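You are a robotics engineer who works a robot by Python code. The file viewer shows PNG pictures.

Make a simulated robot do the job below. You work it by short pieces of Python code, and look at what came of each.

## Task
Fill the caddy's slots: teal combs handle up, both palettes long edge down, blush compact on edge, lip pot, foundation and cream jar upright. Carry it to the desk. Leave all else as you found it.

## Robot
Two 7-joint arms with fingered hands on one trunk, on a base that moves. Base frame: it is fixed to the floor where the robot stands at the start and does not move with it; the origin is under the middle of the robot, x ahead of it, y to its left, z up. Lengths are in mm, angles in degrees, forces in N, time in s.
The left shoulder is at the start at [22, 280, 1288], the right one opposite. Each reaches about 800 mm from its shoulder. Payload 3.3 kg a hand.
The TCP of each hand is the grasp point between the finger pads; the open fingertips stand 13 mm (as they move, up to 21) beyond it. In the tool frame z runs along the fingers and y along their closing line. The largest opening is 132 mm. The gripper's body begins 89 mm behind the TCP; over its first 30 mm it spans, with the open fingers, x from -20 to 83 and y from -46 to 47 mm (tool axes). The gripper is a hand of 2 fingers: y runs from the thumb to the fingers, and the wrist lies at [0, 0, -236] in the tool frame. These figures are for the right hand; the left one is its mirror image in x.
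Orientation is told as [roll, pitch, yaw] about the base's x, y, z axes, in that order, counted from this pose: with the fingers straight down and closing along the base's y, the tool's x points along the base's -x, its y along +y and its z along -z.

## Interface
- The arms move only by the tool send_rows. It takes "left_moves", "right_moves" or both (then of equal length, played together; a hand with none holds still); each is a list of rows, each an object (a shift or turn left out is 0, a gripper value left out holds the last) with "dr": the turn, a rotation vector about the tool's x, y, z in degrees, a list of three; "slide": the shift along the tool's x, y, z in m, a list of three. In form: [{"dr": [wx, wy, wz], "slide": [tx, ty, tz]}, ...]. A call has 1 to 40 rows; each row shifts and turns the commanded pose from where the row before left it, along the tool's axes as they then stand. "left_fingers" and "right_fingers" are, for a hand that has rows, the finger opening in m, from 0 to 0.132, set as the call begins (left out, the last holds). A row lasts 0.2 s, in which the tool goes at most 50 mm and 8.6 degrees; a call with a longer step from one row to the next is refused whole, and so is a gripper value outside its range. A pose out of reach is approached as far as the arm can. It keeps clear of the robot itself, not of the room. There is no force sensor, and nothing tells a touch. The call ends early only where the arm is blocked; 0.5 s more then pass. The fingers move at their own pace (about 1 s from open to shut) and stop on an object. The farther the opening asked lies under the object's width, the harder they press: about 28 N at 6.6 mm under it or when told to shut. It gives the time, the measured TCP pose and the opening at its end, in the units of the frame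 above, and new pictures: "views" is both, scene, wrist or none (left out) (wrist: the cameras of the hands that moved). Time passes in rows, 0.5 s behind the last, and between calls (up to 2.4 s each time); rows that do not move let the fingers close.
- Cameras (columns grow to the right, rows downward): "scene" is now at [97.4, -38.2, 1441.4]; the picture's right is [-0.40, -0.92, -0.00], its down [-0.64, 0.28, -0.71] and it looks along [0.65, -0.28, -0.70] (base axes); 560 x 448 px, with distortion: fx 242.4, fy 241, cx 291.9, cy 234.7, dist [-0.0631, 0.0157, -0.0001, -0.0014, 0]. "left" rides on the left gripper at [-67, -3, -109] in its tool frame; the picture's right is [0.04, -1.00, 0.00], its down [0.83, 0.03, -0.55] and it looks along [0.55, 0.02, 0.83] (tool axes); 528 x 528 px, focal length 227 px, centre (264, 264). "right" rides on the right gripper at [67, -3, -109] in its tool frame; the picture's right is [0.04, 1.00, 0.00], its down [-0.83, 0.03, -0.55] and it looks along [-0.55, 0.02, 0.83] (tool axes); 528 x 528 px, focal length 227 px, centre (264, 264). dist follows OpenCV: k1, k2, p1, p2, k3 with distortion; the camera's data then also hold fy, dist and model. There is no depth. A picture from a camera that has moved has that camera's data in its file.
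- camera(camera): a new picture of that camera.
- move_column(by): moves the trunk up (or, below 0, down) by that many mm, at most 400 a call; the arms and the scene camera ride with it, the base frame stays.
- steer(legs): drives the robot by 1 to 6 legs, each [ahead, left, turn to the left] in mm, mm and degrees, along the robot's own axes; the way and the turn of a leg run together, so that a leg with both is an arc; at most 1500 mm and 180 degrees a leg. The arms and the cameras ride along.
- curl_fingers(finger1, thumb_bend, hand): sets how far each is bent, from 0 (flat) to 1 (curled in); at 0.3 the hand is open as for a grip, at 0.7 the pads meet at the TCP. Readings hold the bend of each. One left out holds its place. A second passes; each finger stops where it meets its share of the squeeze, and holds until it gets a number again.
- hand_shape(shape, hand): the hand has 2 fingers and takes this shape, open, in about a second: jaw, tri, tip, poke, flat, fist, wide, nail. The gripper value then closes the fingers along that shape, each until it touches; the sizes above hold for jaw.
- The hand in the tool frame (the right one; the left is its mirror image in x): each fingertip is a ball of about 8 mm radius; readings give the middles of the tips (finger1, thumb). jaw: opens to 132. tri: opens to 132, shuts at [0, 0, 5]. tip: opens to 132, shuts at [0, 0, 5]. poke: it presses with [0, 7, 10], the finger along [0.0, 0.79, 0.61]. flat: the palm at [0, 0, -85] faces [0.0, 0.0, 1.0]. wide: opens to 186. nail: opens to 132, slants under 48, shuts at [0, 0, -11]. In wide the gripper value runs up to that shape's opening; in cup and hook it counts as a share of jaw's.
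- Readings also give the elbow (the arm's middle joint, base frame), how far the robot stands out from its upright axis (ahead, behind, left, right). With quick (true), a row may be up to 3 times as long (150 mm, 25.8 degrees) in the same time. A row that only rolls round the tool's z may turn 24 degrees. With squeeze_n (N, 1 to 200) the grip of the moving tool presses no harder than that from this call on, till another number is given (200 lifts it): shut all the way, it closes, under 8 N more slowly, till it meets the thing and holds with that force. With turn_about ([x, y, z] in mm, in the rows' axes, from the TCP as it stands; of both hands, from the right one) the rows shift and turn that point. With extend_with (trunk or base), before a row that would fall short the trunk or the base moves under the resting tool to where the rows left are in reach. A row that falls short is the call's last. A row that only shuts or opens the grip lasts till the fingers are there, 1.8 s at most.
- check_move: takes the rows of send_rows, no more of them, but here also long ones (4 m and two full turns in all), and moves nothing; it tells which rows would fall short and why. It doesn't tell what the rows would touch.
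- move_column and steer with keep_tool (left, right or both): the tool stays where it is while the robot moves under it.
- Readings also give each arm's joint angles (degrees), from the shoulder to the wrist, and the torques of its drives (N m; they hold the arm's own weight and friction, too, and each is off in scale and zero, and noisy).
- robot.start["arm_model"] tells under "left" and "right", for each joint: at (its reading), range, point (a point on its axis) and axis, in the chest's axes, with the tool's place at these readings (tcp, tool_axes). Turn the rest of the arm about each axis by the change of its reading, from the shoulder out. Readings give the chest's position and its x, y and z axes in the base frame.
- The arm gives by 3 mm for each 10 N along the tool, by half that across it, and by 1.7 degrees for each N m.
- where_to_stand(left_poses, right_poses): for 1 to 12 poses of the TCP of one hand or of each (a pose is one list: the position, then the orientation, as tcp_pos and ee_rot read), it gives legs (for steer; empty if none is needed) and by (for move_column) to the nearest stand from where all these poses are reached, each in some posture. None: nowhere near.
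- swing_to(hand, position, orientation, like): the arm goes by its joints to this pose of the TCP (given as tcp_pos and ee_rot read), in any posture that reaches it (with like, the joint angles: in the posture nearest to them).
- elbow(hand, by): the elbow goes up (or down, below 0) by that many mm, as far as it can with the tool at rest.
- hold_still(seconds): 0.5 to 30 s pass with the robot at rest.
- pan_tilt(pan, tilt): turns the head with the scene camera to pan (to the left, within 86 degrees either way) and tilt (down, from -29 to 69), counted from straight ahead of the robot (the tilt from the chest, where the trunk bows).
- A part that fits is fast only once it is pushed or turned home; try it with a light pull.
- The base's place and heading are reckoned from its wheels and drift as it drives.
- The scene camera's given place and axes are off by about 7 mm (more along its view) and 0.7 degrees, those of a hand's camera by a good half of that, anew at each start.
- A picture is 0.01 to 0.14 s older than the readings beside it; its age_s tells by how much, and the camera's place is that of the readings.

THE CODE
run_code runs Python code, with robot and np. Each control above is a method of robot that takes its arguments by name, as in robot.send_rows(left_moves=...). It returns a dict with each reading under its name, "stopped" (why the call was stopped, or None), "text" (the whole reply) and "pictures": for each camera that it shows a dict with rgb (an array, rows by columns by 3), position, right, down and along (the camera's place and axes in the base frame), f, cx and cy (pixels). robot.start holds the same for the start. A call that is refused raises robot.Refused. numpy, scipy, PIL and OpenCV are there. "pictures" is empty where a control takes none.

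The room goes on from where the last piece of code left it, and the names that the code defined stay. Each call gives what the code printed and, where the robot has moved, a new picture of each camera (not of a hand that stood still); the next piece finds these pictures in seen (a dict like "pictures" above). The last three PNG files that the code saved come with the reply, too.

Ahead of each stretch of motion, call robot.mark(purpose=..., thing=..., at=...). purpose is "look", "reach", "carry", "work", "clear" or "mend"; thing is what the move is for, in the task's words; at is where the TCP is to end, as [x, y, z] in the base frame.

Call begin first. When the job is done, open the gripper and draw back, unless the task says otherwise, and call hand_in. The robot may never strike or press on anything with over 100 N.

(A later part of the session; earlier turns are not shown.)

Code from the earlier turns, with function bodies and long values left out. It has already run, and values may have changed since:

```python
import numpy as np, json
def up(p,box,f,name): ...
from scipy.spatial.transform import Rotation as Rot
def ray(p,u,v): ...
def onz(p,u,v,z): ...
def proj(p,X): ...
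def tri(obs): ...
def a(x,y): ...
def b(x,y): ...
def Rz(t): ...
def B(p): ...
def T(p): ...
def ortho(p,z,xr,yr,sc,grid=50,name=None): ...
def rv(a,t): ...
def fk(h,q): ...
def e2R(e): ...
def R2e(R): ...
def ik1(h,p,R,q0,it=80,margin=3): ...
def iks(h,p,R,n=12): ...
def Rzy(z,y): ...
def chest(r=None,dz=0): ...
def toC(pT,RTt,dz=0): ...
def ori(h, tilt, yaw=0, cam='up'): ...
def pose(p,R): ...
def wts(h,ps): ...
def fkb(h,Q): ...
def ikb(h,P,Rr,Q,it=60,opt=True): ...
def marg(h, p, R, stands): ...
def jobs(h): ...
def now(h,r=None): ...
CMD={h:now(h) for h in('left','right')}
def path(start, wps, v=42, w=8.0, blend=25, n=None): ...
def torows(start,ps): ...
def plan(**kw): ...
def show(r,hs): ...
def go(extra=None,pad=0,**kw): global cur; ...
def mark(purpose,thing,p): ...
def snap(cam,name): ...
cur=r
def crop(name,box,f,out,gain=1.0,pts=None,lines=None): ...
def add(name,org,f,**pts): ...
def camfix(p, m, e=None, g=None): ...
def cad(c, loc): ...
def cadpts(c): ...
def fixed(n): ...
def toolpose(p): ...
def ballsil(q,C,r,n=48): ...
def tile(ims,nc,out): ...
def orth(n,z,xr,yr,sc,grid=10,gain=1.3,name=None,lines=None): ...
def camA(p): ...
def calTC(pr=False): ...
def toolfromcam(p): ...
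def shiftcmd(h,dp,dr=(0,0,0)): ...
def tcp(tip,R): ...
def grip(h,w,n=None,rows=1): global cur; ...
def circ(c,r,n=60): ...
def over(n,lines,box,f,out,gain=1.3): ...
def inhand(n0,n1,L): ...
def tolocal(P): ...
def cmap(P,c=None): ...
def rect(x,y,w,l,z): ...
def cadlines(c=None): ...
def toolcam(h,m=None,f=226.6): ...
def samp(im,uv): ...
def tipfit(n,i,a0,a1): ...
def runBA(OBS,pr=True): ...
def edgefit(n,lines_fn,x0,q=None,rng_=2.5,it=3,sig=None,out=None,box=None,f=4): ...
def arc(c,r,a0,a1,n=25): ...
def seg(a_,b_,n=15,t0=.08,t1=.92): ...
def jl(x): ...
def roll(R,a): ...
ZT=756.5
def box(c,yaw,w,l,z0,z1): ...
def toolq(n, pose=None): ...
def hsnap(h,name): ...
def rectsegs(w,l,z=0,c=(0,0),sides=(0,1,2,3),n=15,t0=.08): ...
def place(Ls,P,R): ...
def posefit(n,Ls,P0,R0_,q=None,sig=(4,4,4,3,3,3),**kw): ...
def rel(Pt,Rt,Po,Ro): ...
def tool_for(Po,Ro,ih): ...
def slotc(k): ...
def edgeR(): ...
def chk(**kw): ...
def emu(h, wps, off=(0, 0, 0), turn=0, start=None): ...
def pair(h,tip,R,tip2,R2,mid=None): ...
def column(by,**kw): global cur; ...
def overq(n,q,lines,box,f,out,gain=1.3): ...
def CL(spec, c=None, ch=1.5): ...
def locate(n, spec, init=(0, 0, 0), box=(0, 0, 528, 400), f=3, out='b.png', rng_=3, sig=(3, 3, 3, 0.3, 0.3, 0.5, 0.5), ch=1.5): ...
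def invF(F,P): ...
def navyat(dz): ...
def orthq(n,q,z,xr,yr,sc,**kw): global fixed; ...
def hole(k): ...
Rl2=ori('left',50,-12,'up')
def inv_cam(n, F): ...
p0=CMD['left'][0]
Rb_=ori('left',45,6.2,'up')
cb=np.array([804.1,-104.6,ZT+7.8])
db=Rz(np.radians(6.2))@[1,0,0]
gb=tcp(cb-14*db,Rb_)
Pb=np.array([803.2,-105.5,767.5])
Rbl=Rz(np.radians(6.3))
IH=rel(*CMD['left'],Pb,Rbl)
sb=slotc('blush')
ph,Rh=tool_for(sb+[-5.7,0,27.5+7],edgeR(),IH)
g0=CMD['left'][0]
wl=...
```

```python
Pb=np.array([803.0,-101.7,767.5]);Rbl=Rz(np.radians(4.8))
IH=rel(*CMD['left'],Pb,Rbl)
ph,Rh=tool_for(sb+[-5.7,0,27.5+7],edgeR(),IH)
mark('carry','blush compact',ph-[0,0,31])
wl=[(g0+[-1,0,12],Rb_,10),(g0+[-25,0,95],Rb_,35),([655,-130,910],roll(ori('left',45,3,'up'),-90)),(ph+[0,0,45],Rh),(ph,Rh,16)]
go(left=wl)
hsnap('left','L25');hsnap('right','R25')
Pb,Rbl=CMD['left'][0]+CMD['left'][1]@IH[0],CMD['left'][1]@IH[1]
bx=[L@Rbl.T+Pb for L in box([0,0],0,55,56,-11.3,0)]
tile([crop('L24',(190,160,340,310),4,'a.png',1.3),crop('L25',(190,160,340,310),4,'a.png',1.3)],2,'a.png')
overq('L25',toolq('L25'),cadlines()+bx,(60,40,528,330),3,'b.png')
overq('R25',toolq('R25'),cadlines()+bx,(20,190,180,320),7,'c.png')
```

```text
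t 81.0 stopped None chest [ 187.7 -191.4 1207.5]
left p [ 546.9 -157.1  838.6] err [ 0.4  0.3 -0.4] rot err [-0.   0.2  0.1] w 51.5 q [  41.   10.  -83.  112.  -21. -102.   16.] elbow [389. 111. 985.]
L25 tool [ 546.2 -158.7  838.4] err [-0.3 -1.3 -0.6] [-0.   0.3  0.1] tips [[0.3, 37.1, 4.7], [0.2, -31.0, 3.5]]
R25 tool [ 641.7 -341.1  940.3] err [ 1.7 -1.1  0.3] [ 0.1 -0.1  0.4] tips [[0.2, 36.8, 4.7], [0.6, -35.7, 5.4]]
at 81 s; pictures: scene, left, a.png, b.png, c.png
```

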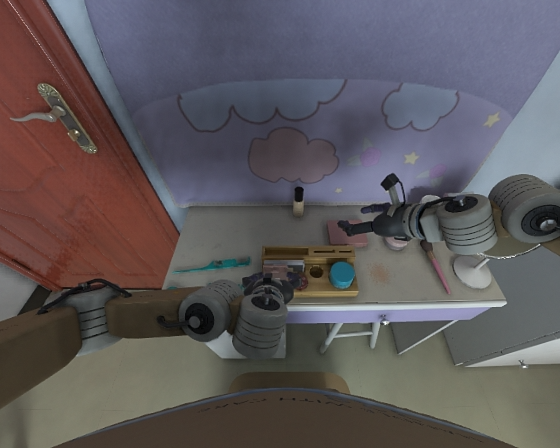

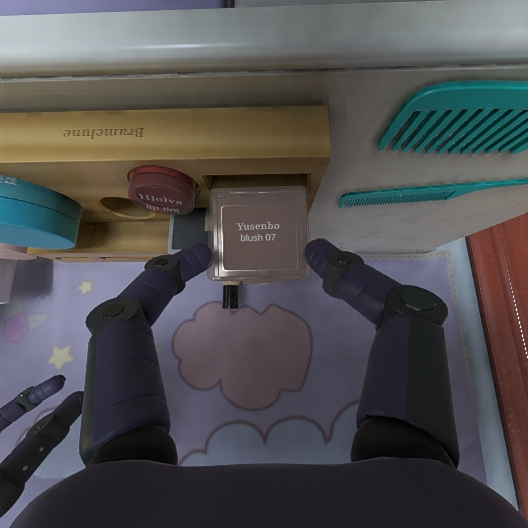

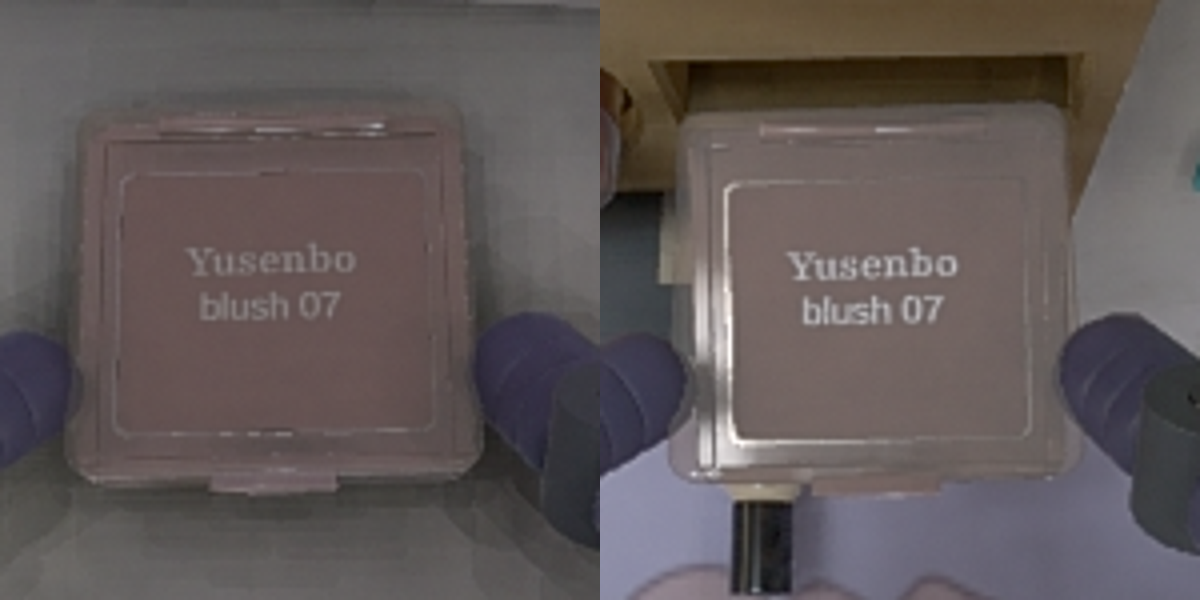

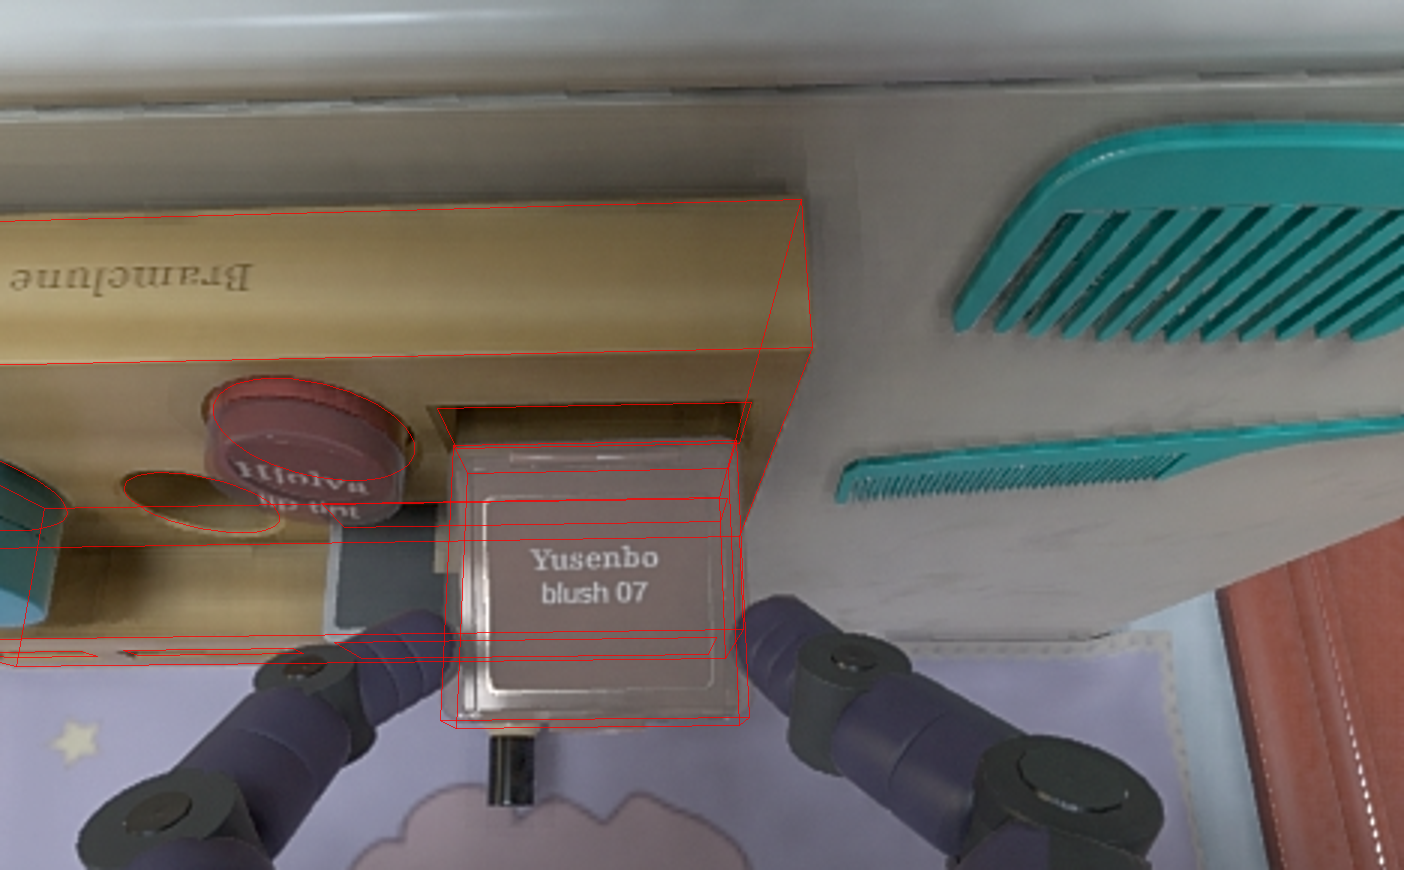

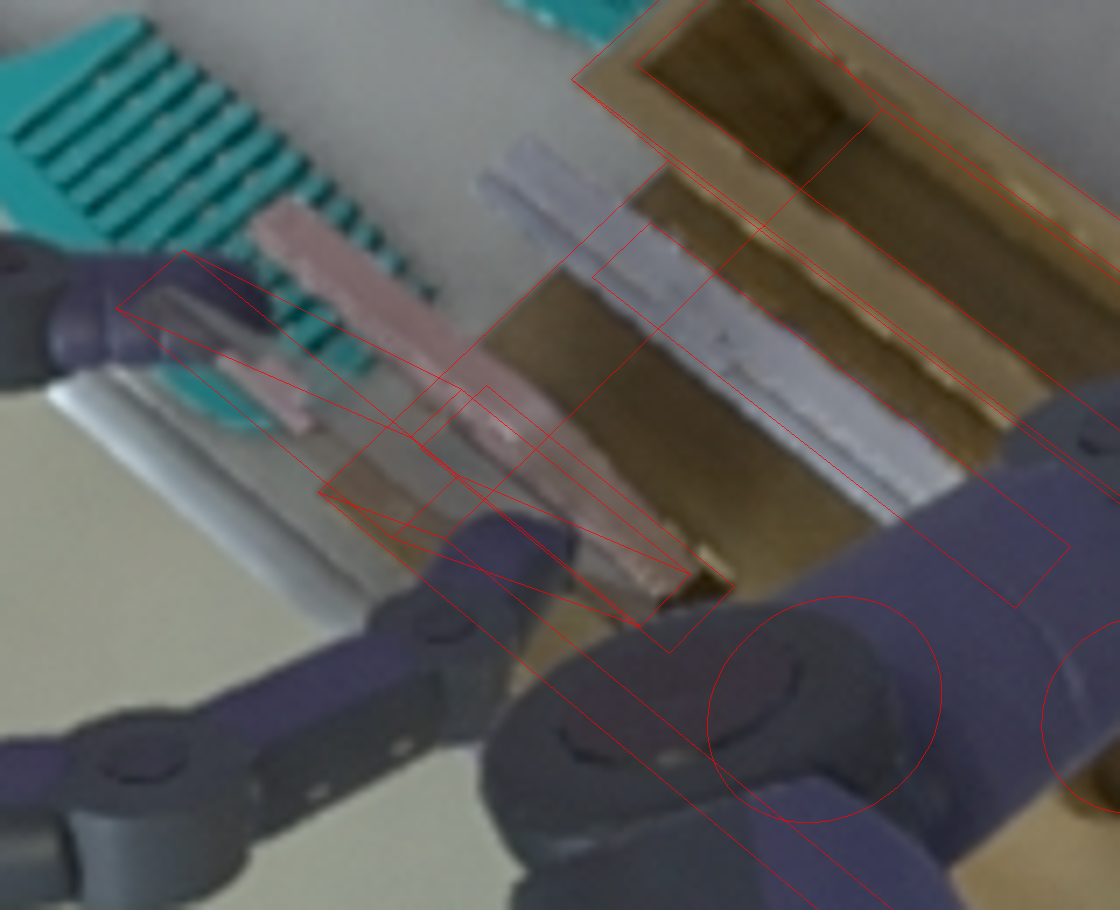

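```python
crop('R25',(30,205,140,295),12,'a.png',1.5)
tile([crop('L24',(200,175,325,295),6,'b.png',1.5),crop('L25',(200,175,325,295),6,'b.png',1.5)],2,'b.png')
tile([crop('R8',(55,85,165,190),7,'c.png',1.6),crop('L20',(55,35,165,140),7,'c.png',1.6),crop('R16',(145,30,235,110),9,'c.png',1.6),crop('R9',(0,55,110,190),6,'c.png',1.6)],2,'c.png')
```

```text
at 81 s; pictures: a.png, b.png, c.png
```

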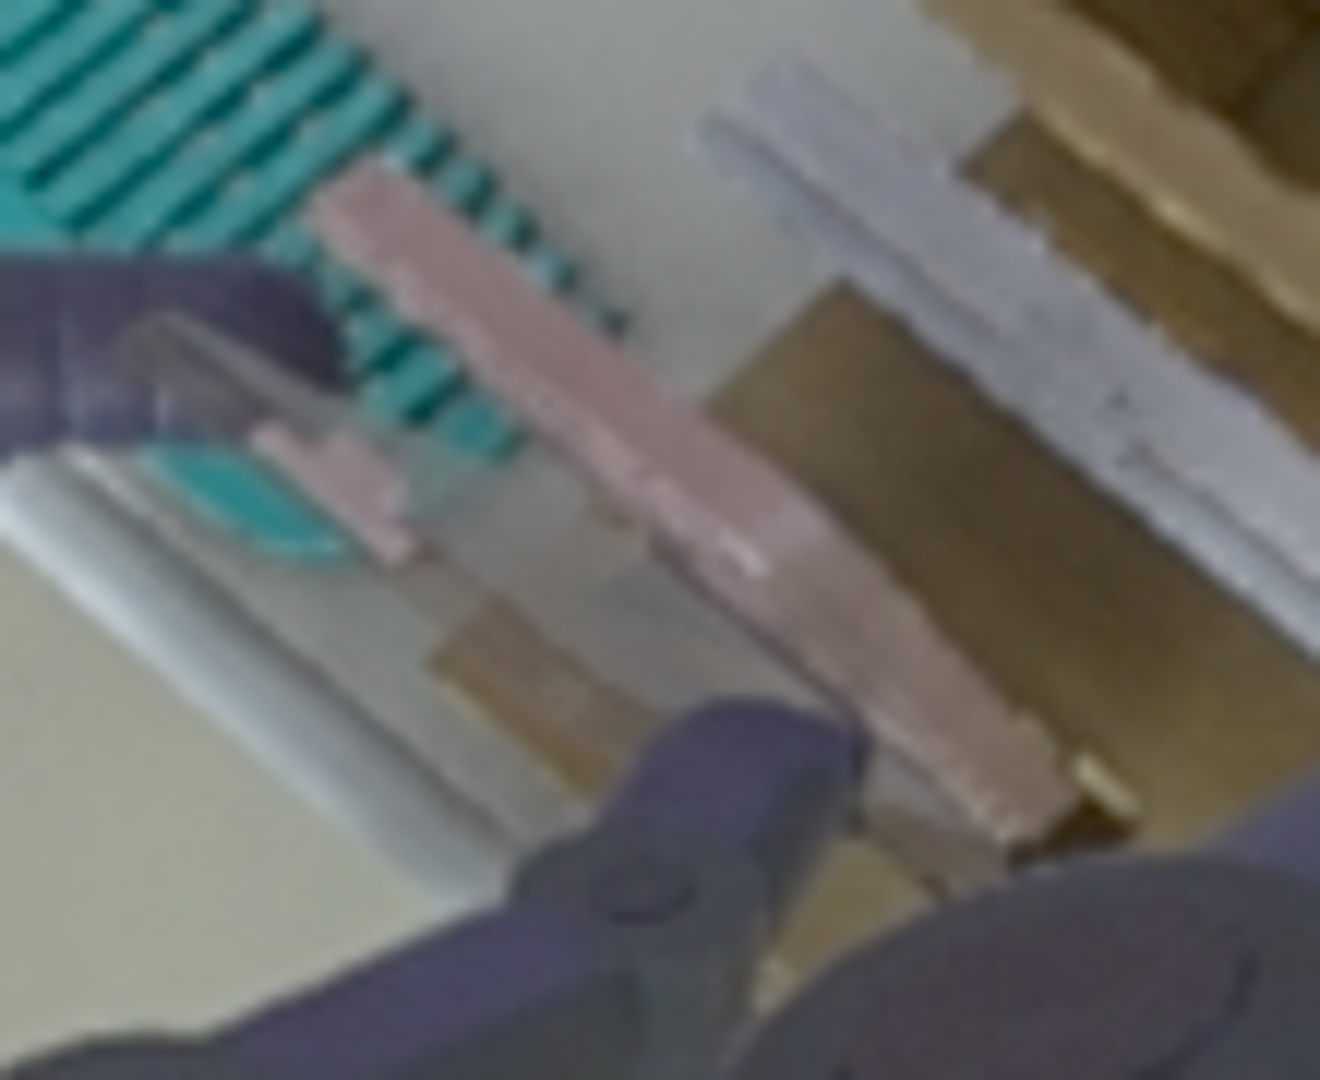

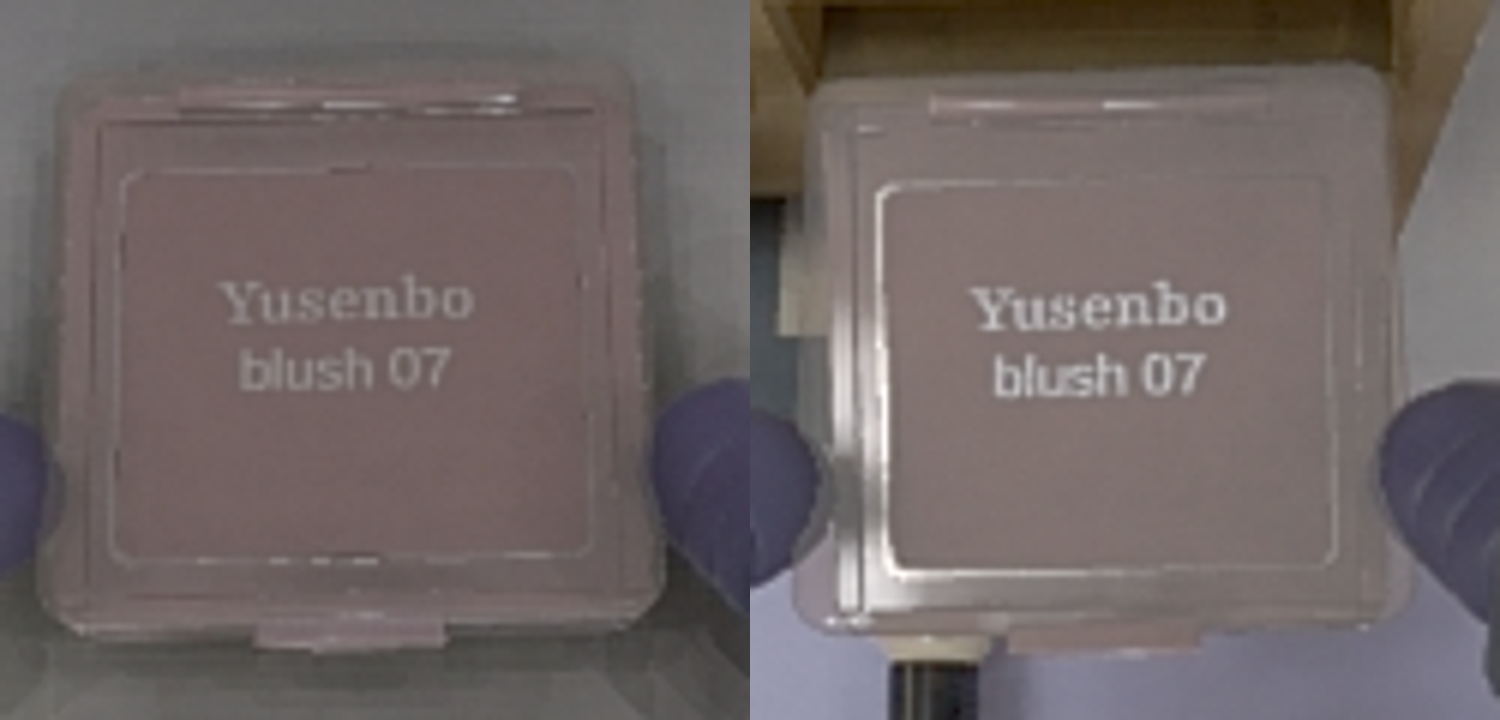

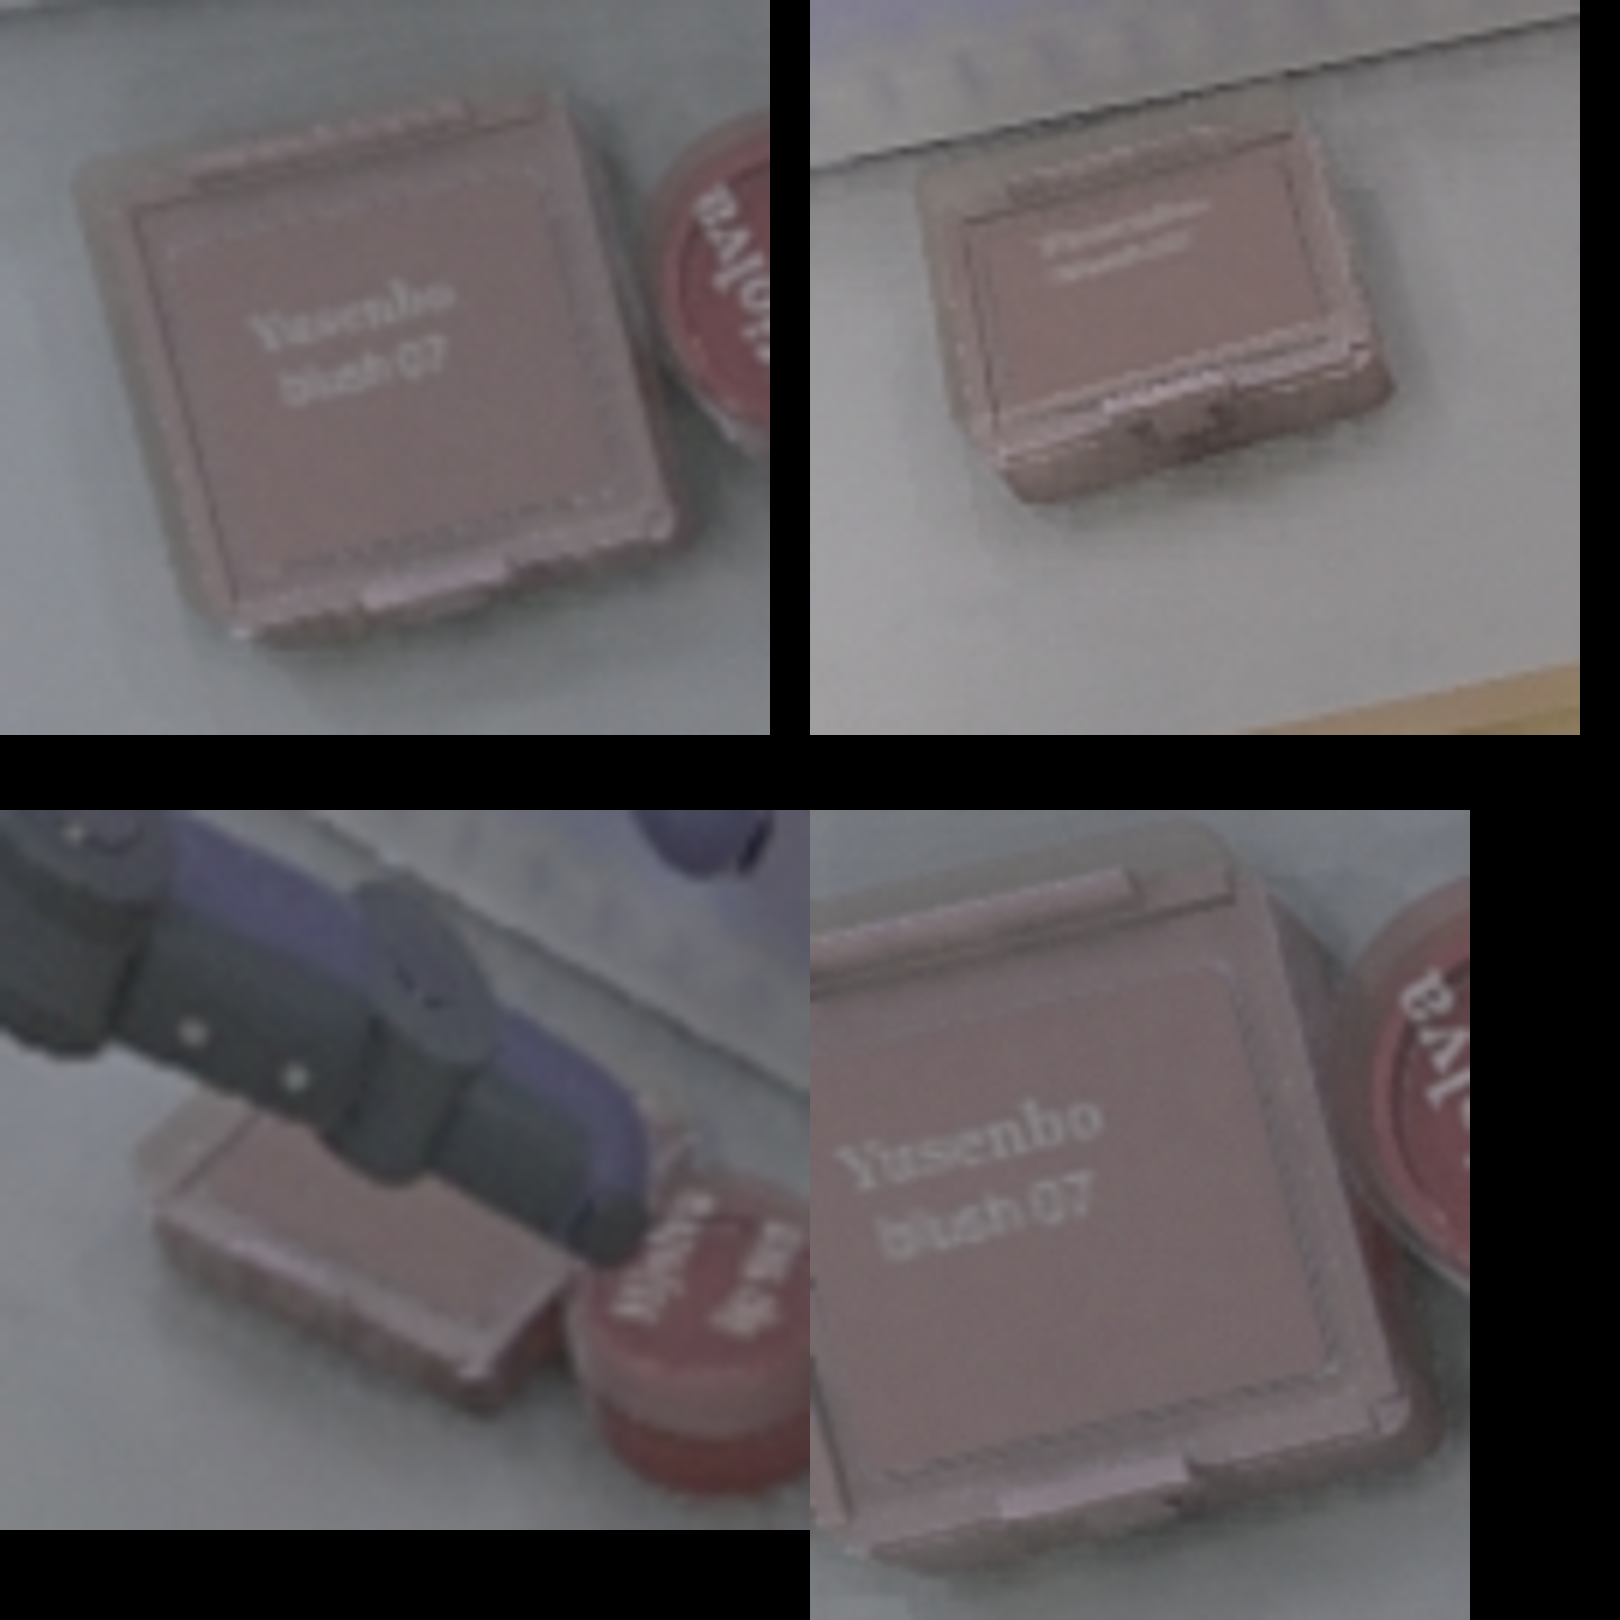

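```python
spec=[('cFL','cFR',.02,.6,25),('cFL','cML',.1,.9),('bFL','cFL',.1,.9,6),('bFL','bFR',.02,.6,20),('blush','F'),('o_found',150,260)]
F25,x25=locate('L25',spec,box=(0,80,400,280),rng_=2.5)
s25=F25(slotc('blush'));print(s25)
Rv=Rot.from_rotvec([0,-5,0],degrees=True).as_matrix()@Rot.from_rotvec([0,0,x25[5]],degrees=True).as_matrix()@edgeR()
def blushat(dz): return tool_for(s25+[-0.3,0,dz]-Rv@[27.5,0,-5.7],Rv,IH)
pa,Ra=blushat(3);pb,Rb=blushat(-14)
chk(left=[(pa,Ra,4),(pb,Rb,5)])
go(left=[(pa,Ra,4),(pb,Rb,5)])
hsnap('left','L26');hsnap('right','R26')
tile([crop('L26',(170,130,350,310),4,'a.png',1.3),crop('R26',(30,205,140,315),6,'a.png',1.5)],2,'a.png')
```

```text
fit [-0.86  0.12 -0.8   0.37  1.43  0.36  0.47] med 0.20063025290468658 ok 1.0
[ 551.2 -160.9  788.4]
7 rows: ok
t 83.0 stopped None chest [ 187.7 -191.4 1207.5]
left p [ 540.3 -157.7  818.3] err [-0.7 -0.2  0.4] rot err [ 0.1 -0.  -0.1] w 51.5 q [  48.    8.  -98.  108.  -23. -101.   33.] elbow [ 417.  101. 1004.]
L26 tool [ 538.1 -160.2  817.6] err [-2.9 -2.6 -0.3] [0.1 0.1 0.1] tips [[0.3, 37.1, 4.7], [0.2, -31.0, 3.5]]
R26 tool [ 641.6 -341.1  940.3] err [ 1.6 -1.1  0.3] [ 0.1 -0.1  0.4] tips [[0.2, 36.8, 4.7], [0.6, -35.7, 5.4]]
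at 83 s; pictures: scene, left, b.png, a.png
```

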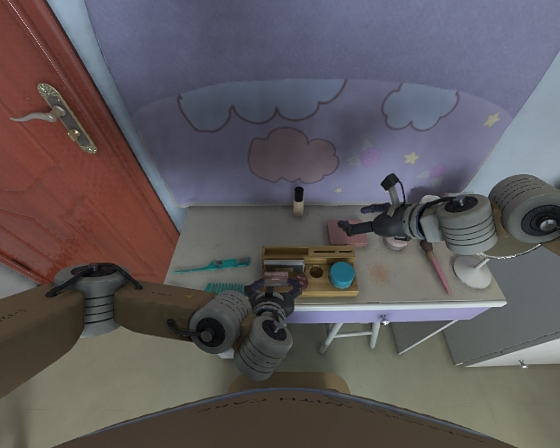

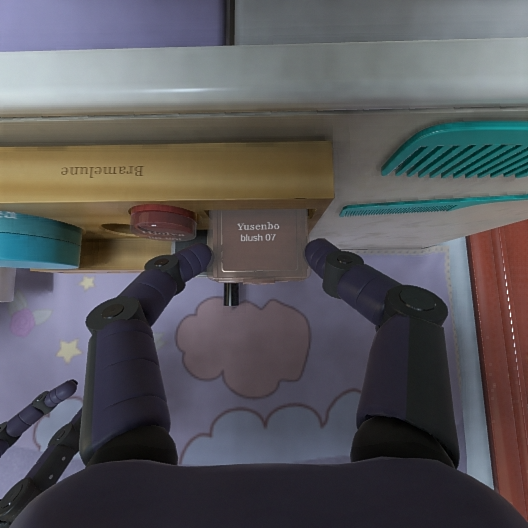

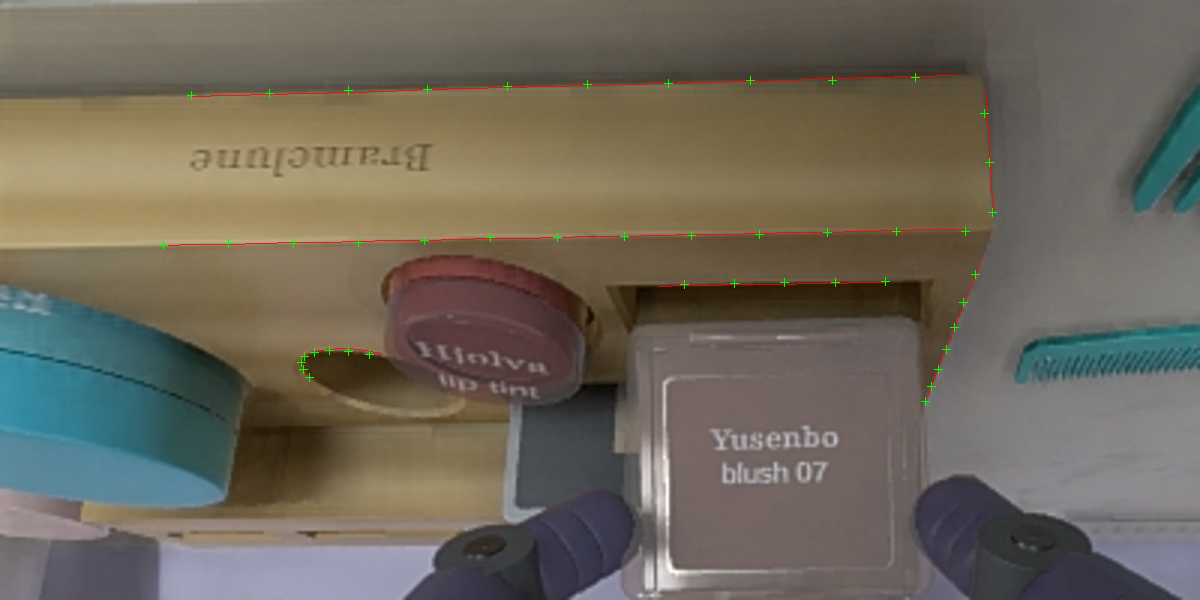

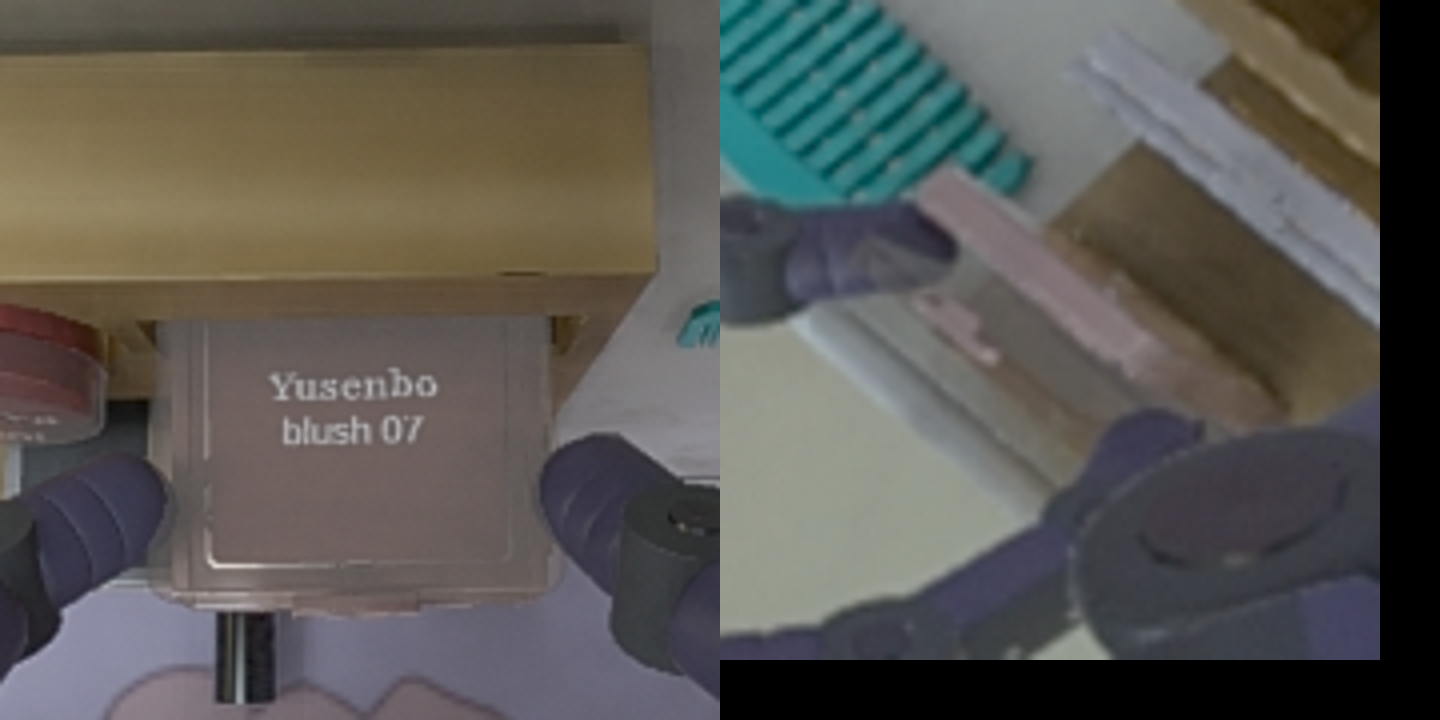

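```python
mark('clear','blush compact',pb)
grip('left',0.068,rows=3)
hsnap('left','L27');hsnap('right','R27')
tile([crop('L27',(170,130,350,310),4,'a.png',1.3),crop('R27',(30,205,140,315),6,'a.png',1.5)],2,'a.png')
```

```text
t 84.3 stopped None chest [ 187.6 -191.5 1207.5]
left p [ 540.4 -157.7  818.5] err [-0.6 -0.1  0.6] rot err [ 0.1 -0.   0.1] w 68.4 q [  48.    8.  -98.  108.  -23. -101.   32.] elbow [ 417.  101. 1004.]
L27 tool [ 538.2 -160.2  817.8] err [-2.8 -2.6 -0.1] [0.1 0.1 0.1] tips [[-0.3, 43.3, 5.0], [-0.2, -43.4, 5.2]]
R27 tool [ 641.6 -341.   940.3] err [ 1.6 -1.   0.3] [ 0.1 -0.1  0.4] tips [[0.2, 36.8, 4.7], [0.6, -35.7, 5.4]]
at 84 s; pictures: scene, left, a.png
```

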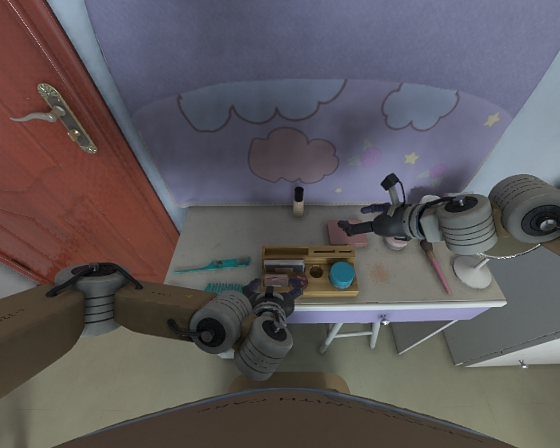

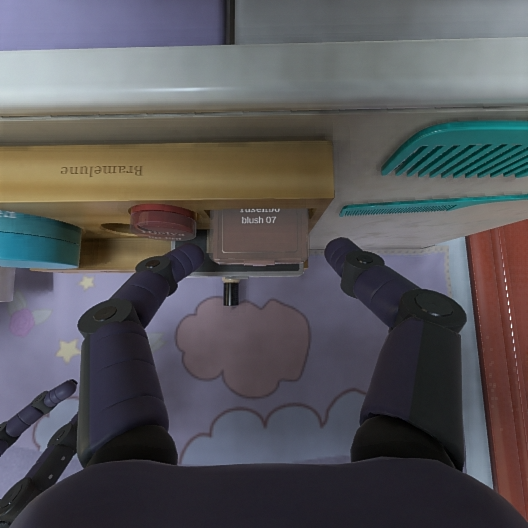

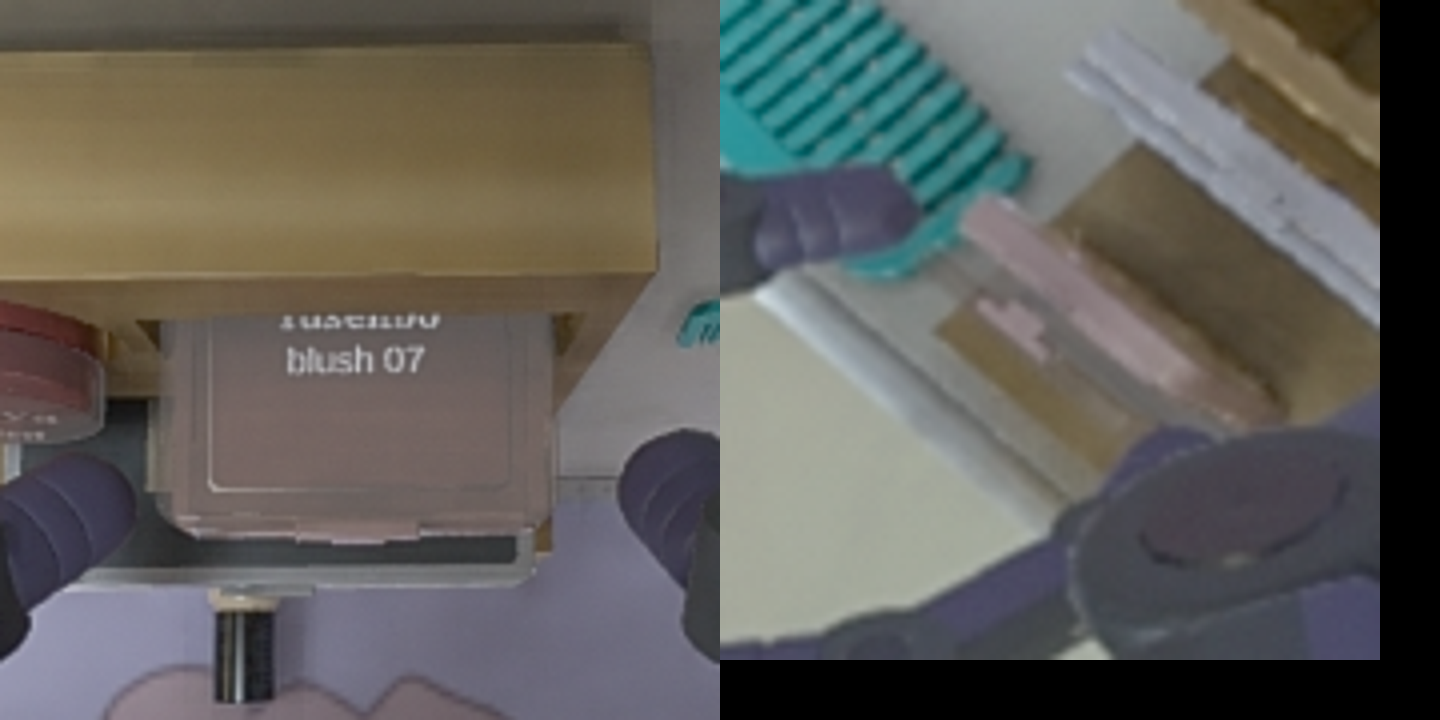

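```python
def onx(h,u,v,x):
    o,d=ray(toolcam(h),u,v);return o+d*(x-o[0])/d[0]
for nm,pts in(('45',[(172,260),(344,259),(121,308),(419,299)]),('34',[(181,259),(331,260),(123,305),(405,295)])):
    print(nm,[onx('left',u,v,-9.5).round(0) for u,v in pts])
specR=[('uBL','uBR',.03,.3,10),('uBL','uBR',.6,.97,10),('uFL','uBL',.1,.9,6),('uFR','uBR',.1,.9,6),('cFR','cMR',.1,.9,6),('cFL','cML',.5,.7,4),('uFL','uFR',.03,.3,8),('tail','F'),('cFL','cFR',.88,.98,5)]
FR,xr=locate('R27',specR,box=(50,170,300,400),f=4,out='b.png',rng_=2)
qR=inv_cam('R27',FR)
tile([orthq('R27',qR,z,(525,650),(-240,-110),5.5) for z in(817.5,822.5)],2,'a.png')
Rp=Rzy([np.sin(np.radians(25)),0,-np.cos(np.radians(25))],[1,0,0])
print(Rp, 'camera side',-Rp[:,0])
```

```text
45 [array([-10.,  44., -13.]), array([-10., -37., -17.]), array([-10.,  52., -45.]), array([-10., -56., -45.])]
34 [array([-10.,  40., -12.]), array([-10., -31., -18.]), array([-10.,  52., -44.]), array([ -9., -52., -43.])]
fit [-0.45 -0.22  0.57 -0.34  0.03 -0.31  0.98] med 0.08713909872579406 ok 0.91
[[-0.   0.9  0.4]
 [ 1.   0.   0. ]
 [ 0.   0.4 -0.9]] camera side [ 0. -1. -0.]
at 84 s; pictures: b.png, a.png
```

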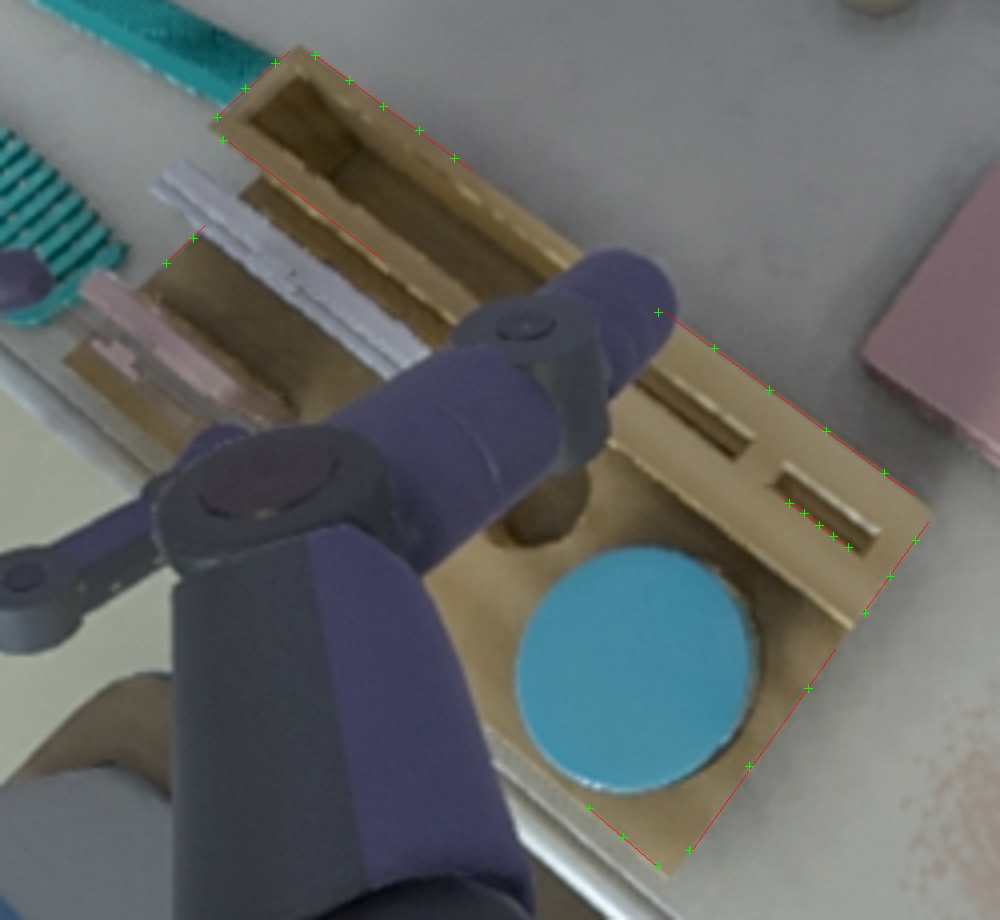

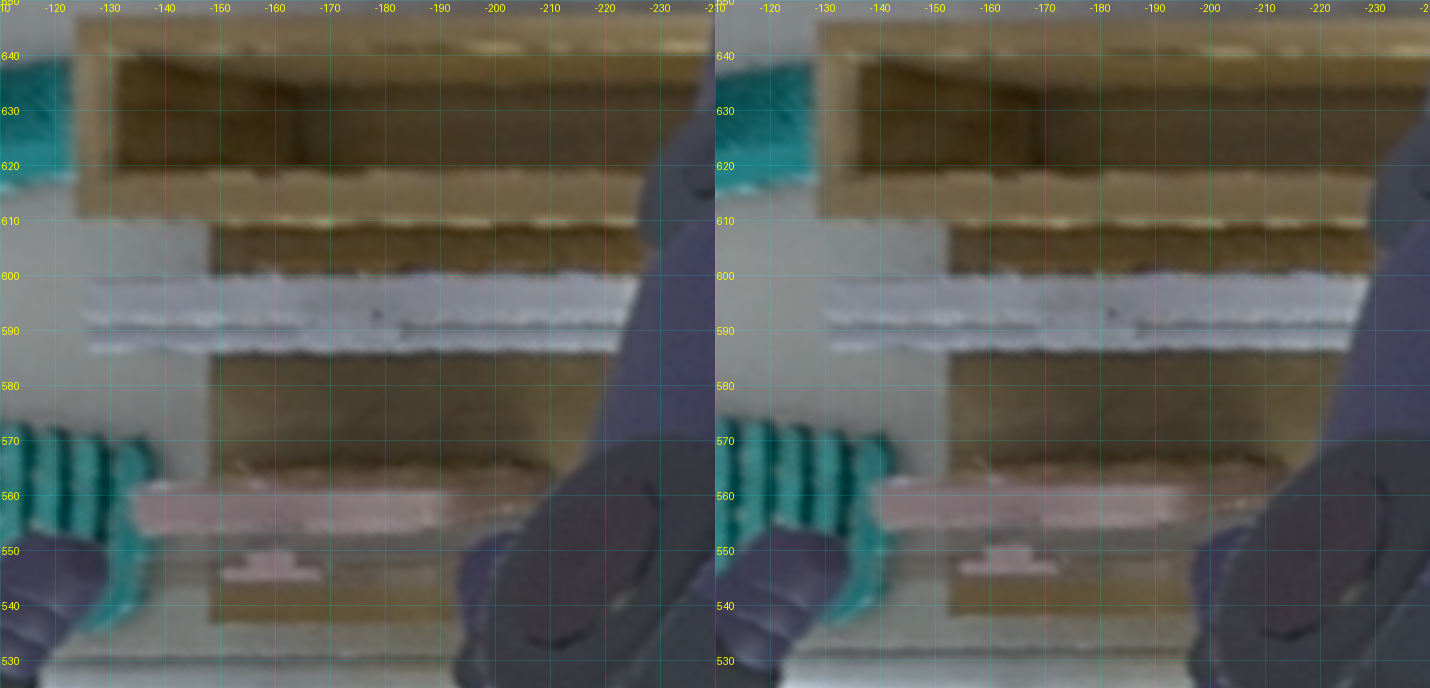

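```python
for t in(12,18,24):
    Rp=Rzy([np.sin(np.radians(t)),0,-np.cos(np.radians(t))],[-1,0,0]);gp=tcp([552.3,-160.5,808],Rp)
    p0=CMD['left'][0]
    wl=[(p0+[-3,0,42],CMD['left'][1],25),(gp+[0,0,42],Rp)]
    chk(left=wl+[(gp,Rp)])
```

```text
16 rows: ok
16 rows: ok
16 rows: ok
at 84 s; pictures: scene
```

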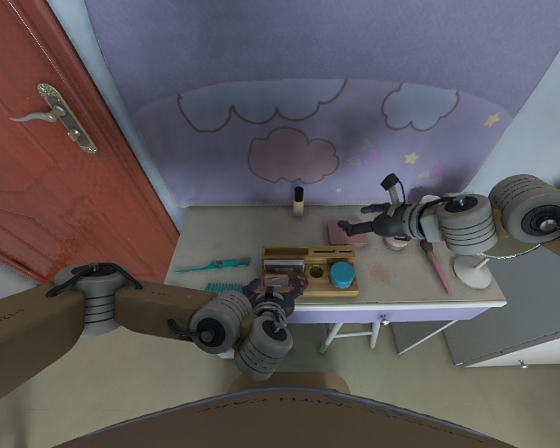

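```python
t=12;Rp=Rzy([np.sin(np.radians(t)),0,-np.cos(np.radians(t))],[-1,0,0]);gp=tcp([552.3,-160.5,808],Rp)
mark('mend','blush compact',gp)
go(left=[(p0+[-3,0,40],CMD['left'][1],25)])
go(left=[(gp+[0,0,45],Rot.from_matrix([CMD['left'][1],Rp]).mean([.25,.75]).as_matrix()),(gp+[0,0,24],Rp,15)],extra=dict(left_fingers=0.026))
hsnap('left','L28');hsnap('right','R28')
tile([overq('L28',toolq('L28'),cadlines(),(130,110,410,390),3,'a.png',1.3),crop('R28',(20,180,160,320),6,'a.png',1.5)],2,'a.png')
P,R=CMD['left'];print([P+R@np.array(t_) for t_ in cur['left_fingertips']])
```

```text
t 85.4 stopped None chest [ 187.6 -191.5 1207.5]
left p [ 538.2 -158.2  858.2] err [ 0.2 -0.6  0.3] rot err [0.1 0.1 0.2] w 68.9 q [  45.    9.  -90.  115.  -22. -107.   23.] elbow [403. 104. 998.]
t 89.5 stopped None chest [ 187.7 -191.8 1207.7]
left p [ 550.3 -160.9  835.5] err [-1.  -0.4 -1.4] rot err [-0.1  0.1  0.2] w 27.3 q [  28.   -7.  -51.   98.   18. -113. -145.] elbow [346.  32. 958.]
L28 tool [ 549.5 -161.6  837. ] err [-1.7 -1.1  0.1] [-0.1  0.1  0.2] tips [[-0.2, 22.1, 5.2], [0.1, -21.7, 3.9]]
R28 tool [ 641.6 -341.   940.2] err [ 1.6 -1.   0.2] [ 0.1 -0.1  0.4] tips [[0.2, 36.8, 4.7], [0.6, -35.7, 5.4]]
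[array([ 530.7, -160.3,  827.2]), array([ 573.3, -160.6,  837.6])]
at 89 s; pictures: scene, left, a.png
```

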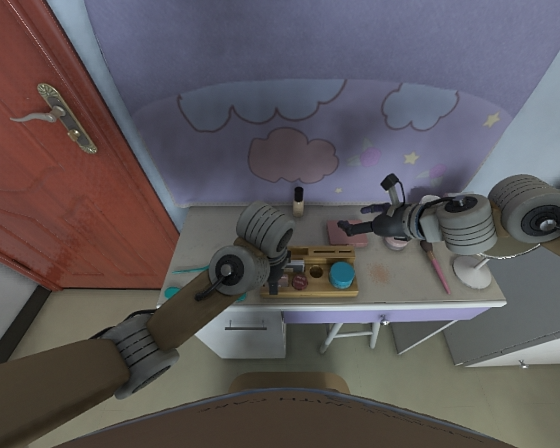

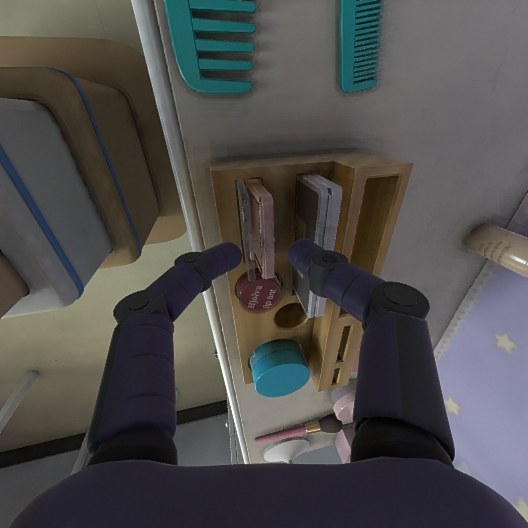

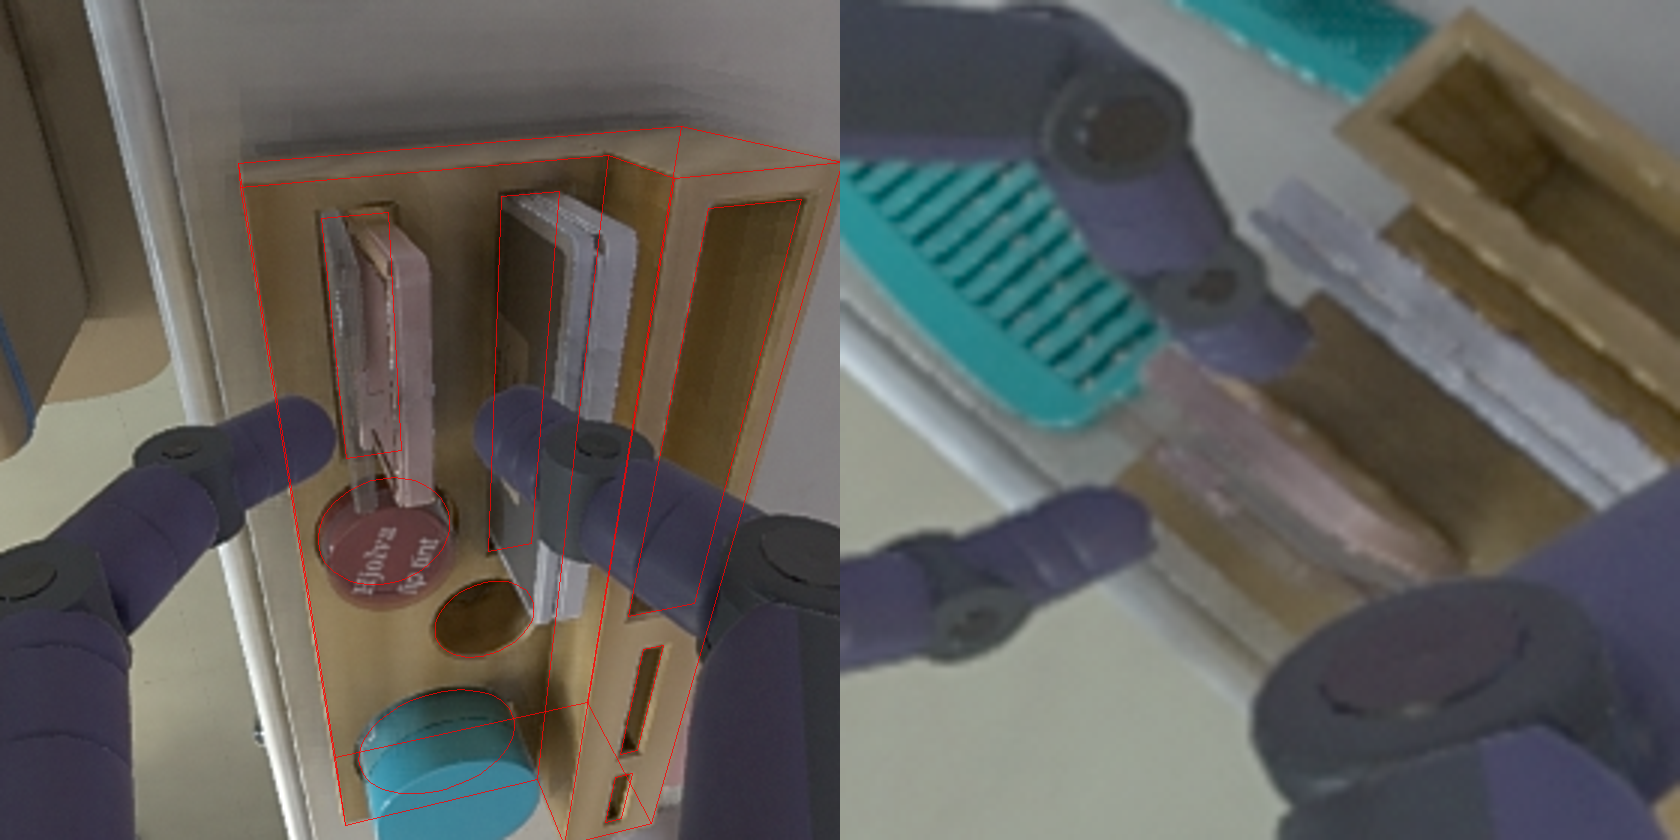

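```python
chk(left=[(gp,Rp,8)])
go(left=[(gp+[0,0,-.5],Rp,8)])
hsnap('left','L29')
grip('left',0.0,n=18,rows=2)
hsnap('left','L30');hsnap('right','R30')
tile([crop('L29',(190,160,390,330),4,'a.png',1.4),crop('L30',(190,160,390,330),4,'a.png',1.4)],2,'a.png')
```

```text
5 rows: ok
t 90.8 stopped None chest [ 187.6 -191.8 1207.7]
left p [ 551.1 -160.   811.8] err [-0.2  0.5 -0.6] rot err [-0.2 -0.   0.3] w 27.3 q [  25.   -6.  -50.   95.   17. -108. -145.] elbow [340.  35. 954.]
L29 tool [ 550.2 -160.2  810.5] err [-1.1  0.3 -1.9] [-0.2  0.1  0.2] tips [[-0.2, 22.1, 5.2], [0.1, -21.7, 3.9]]
t 92.2 stopped None chest [ 187.5 -191.7 1207.7]
left p [ 550.7 -160.   811.7] err [-0.5  0.5 -0.7] rot err [-0.2  0.1  0.3] w 13.3 q [  25.   -6.  -50.   95.   17. -108. -145.] elbow [340.  35. 954.]
L30 tool [ 549.8 -160.2  810.4] err [-1.4  0.3 -2. ] [-0.2  0.1  0.2] tips [[-0.1, 11.4, 4.0], [0.0, -12.4, 3.0]]
R30 tool [ 641.5 -341.1  940.3] err [ 1.5 -1.1  0.3] [ 0.1 -0.1  0.4] tips [[0.2, 36.8, 4.7], [0.6, -35.7, 5.4]]
at 92 s; pictures: scene, left, a.png
```

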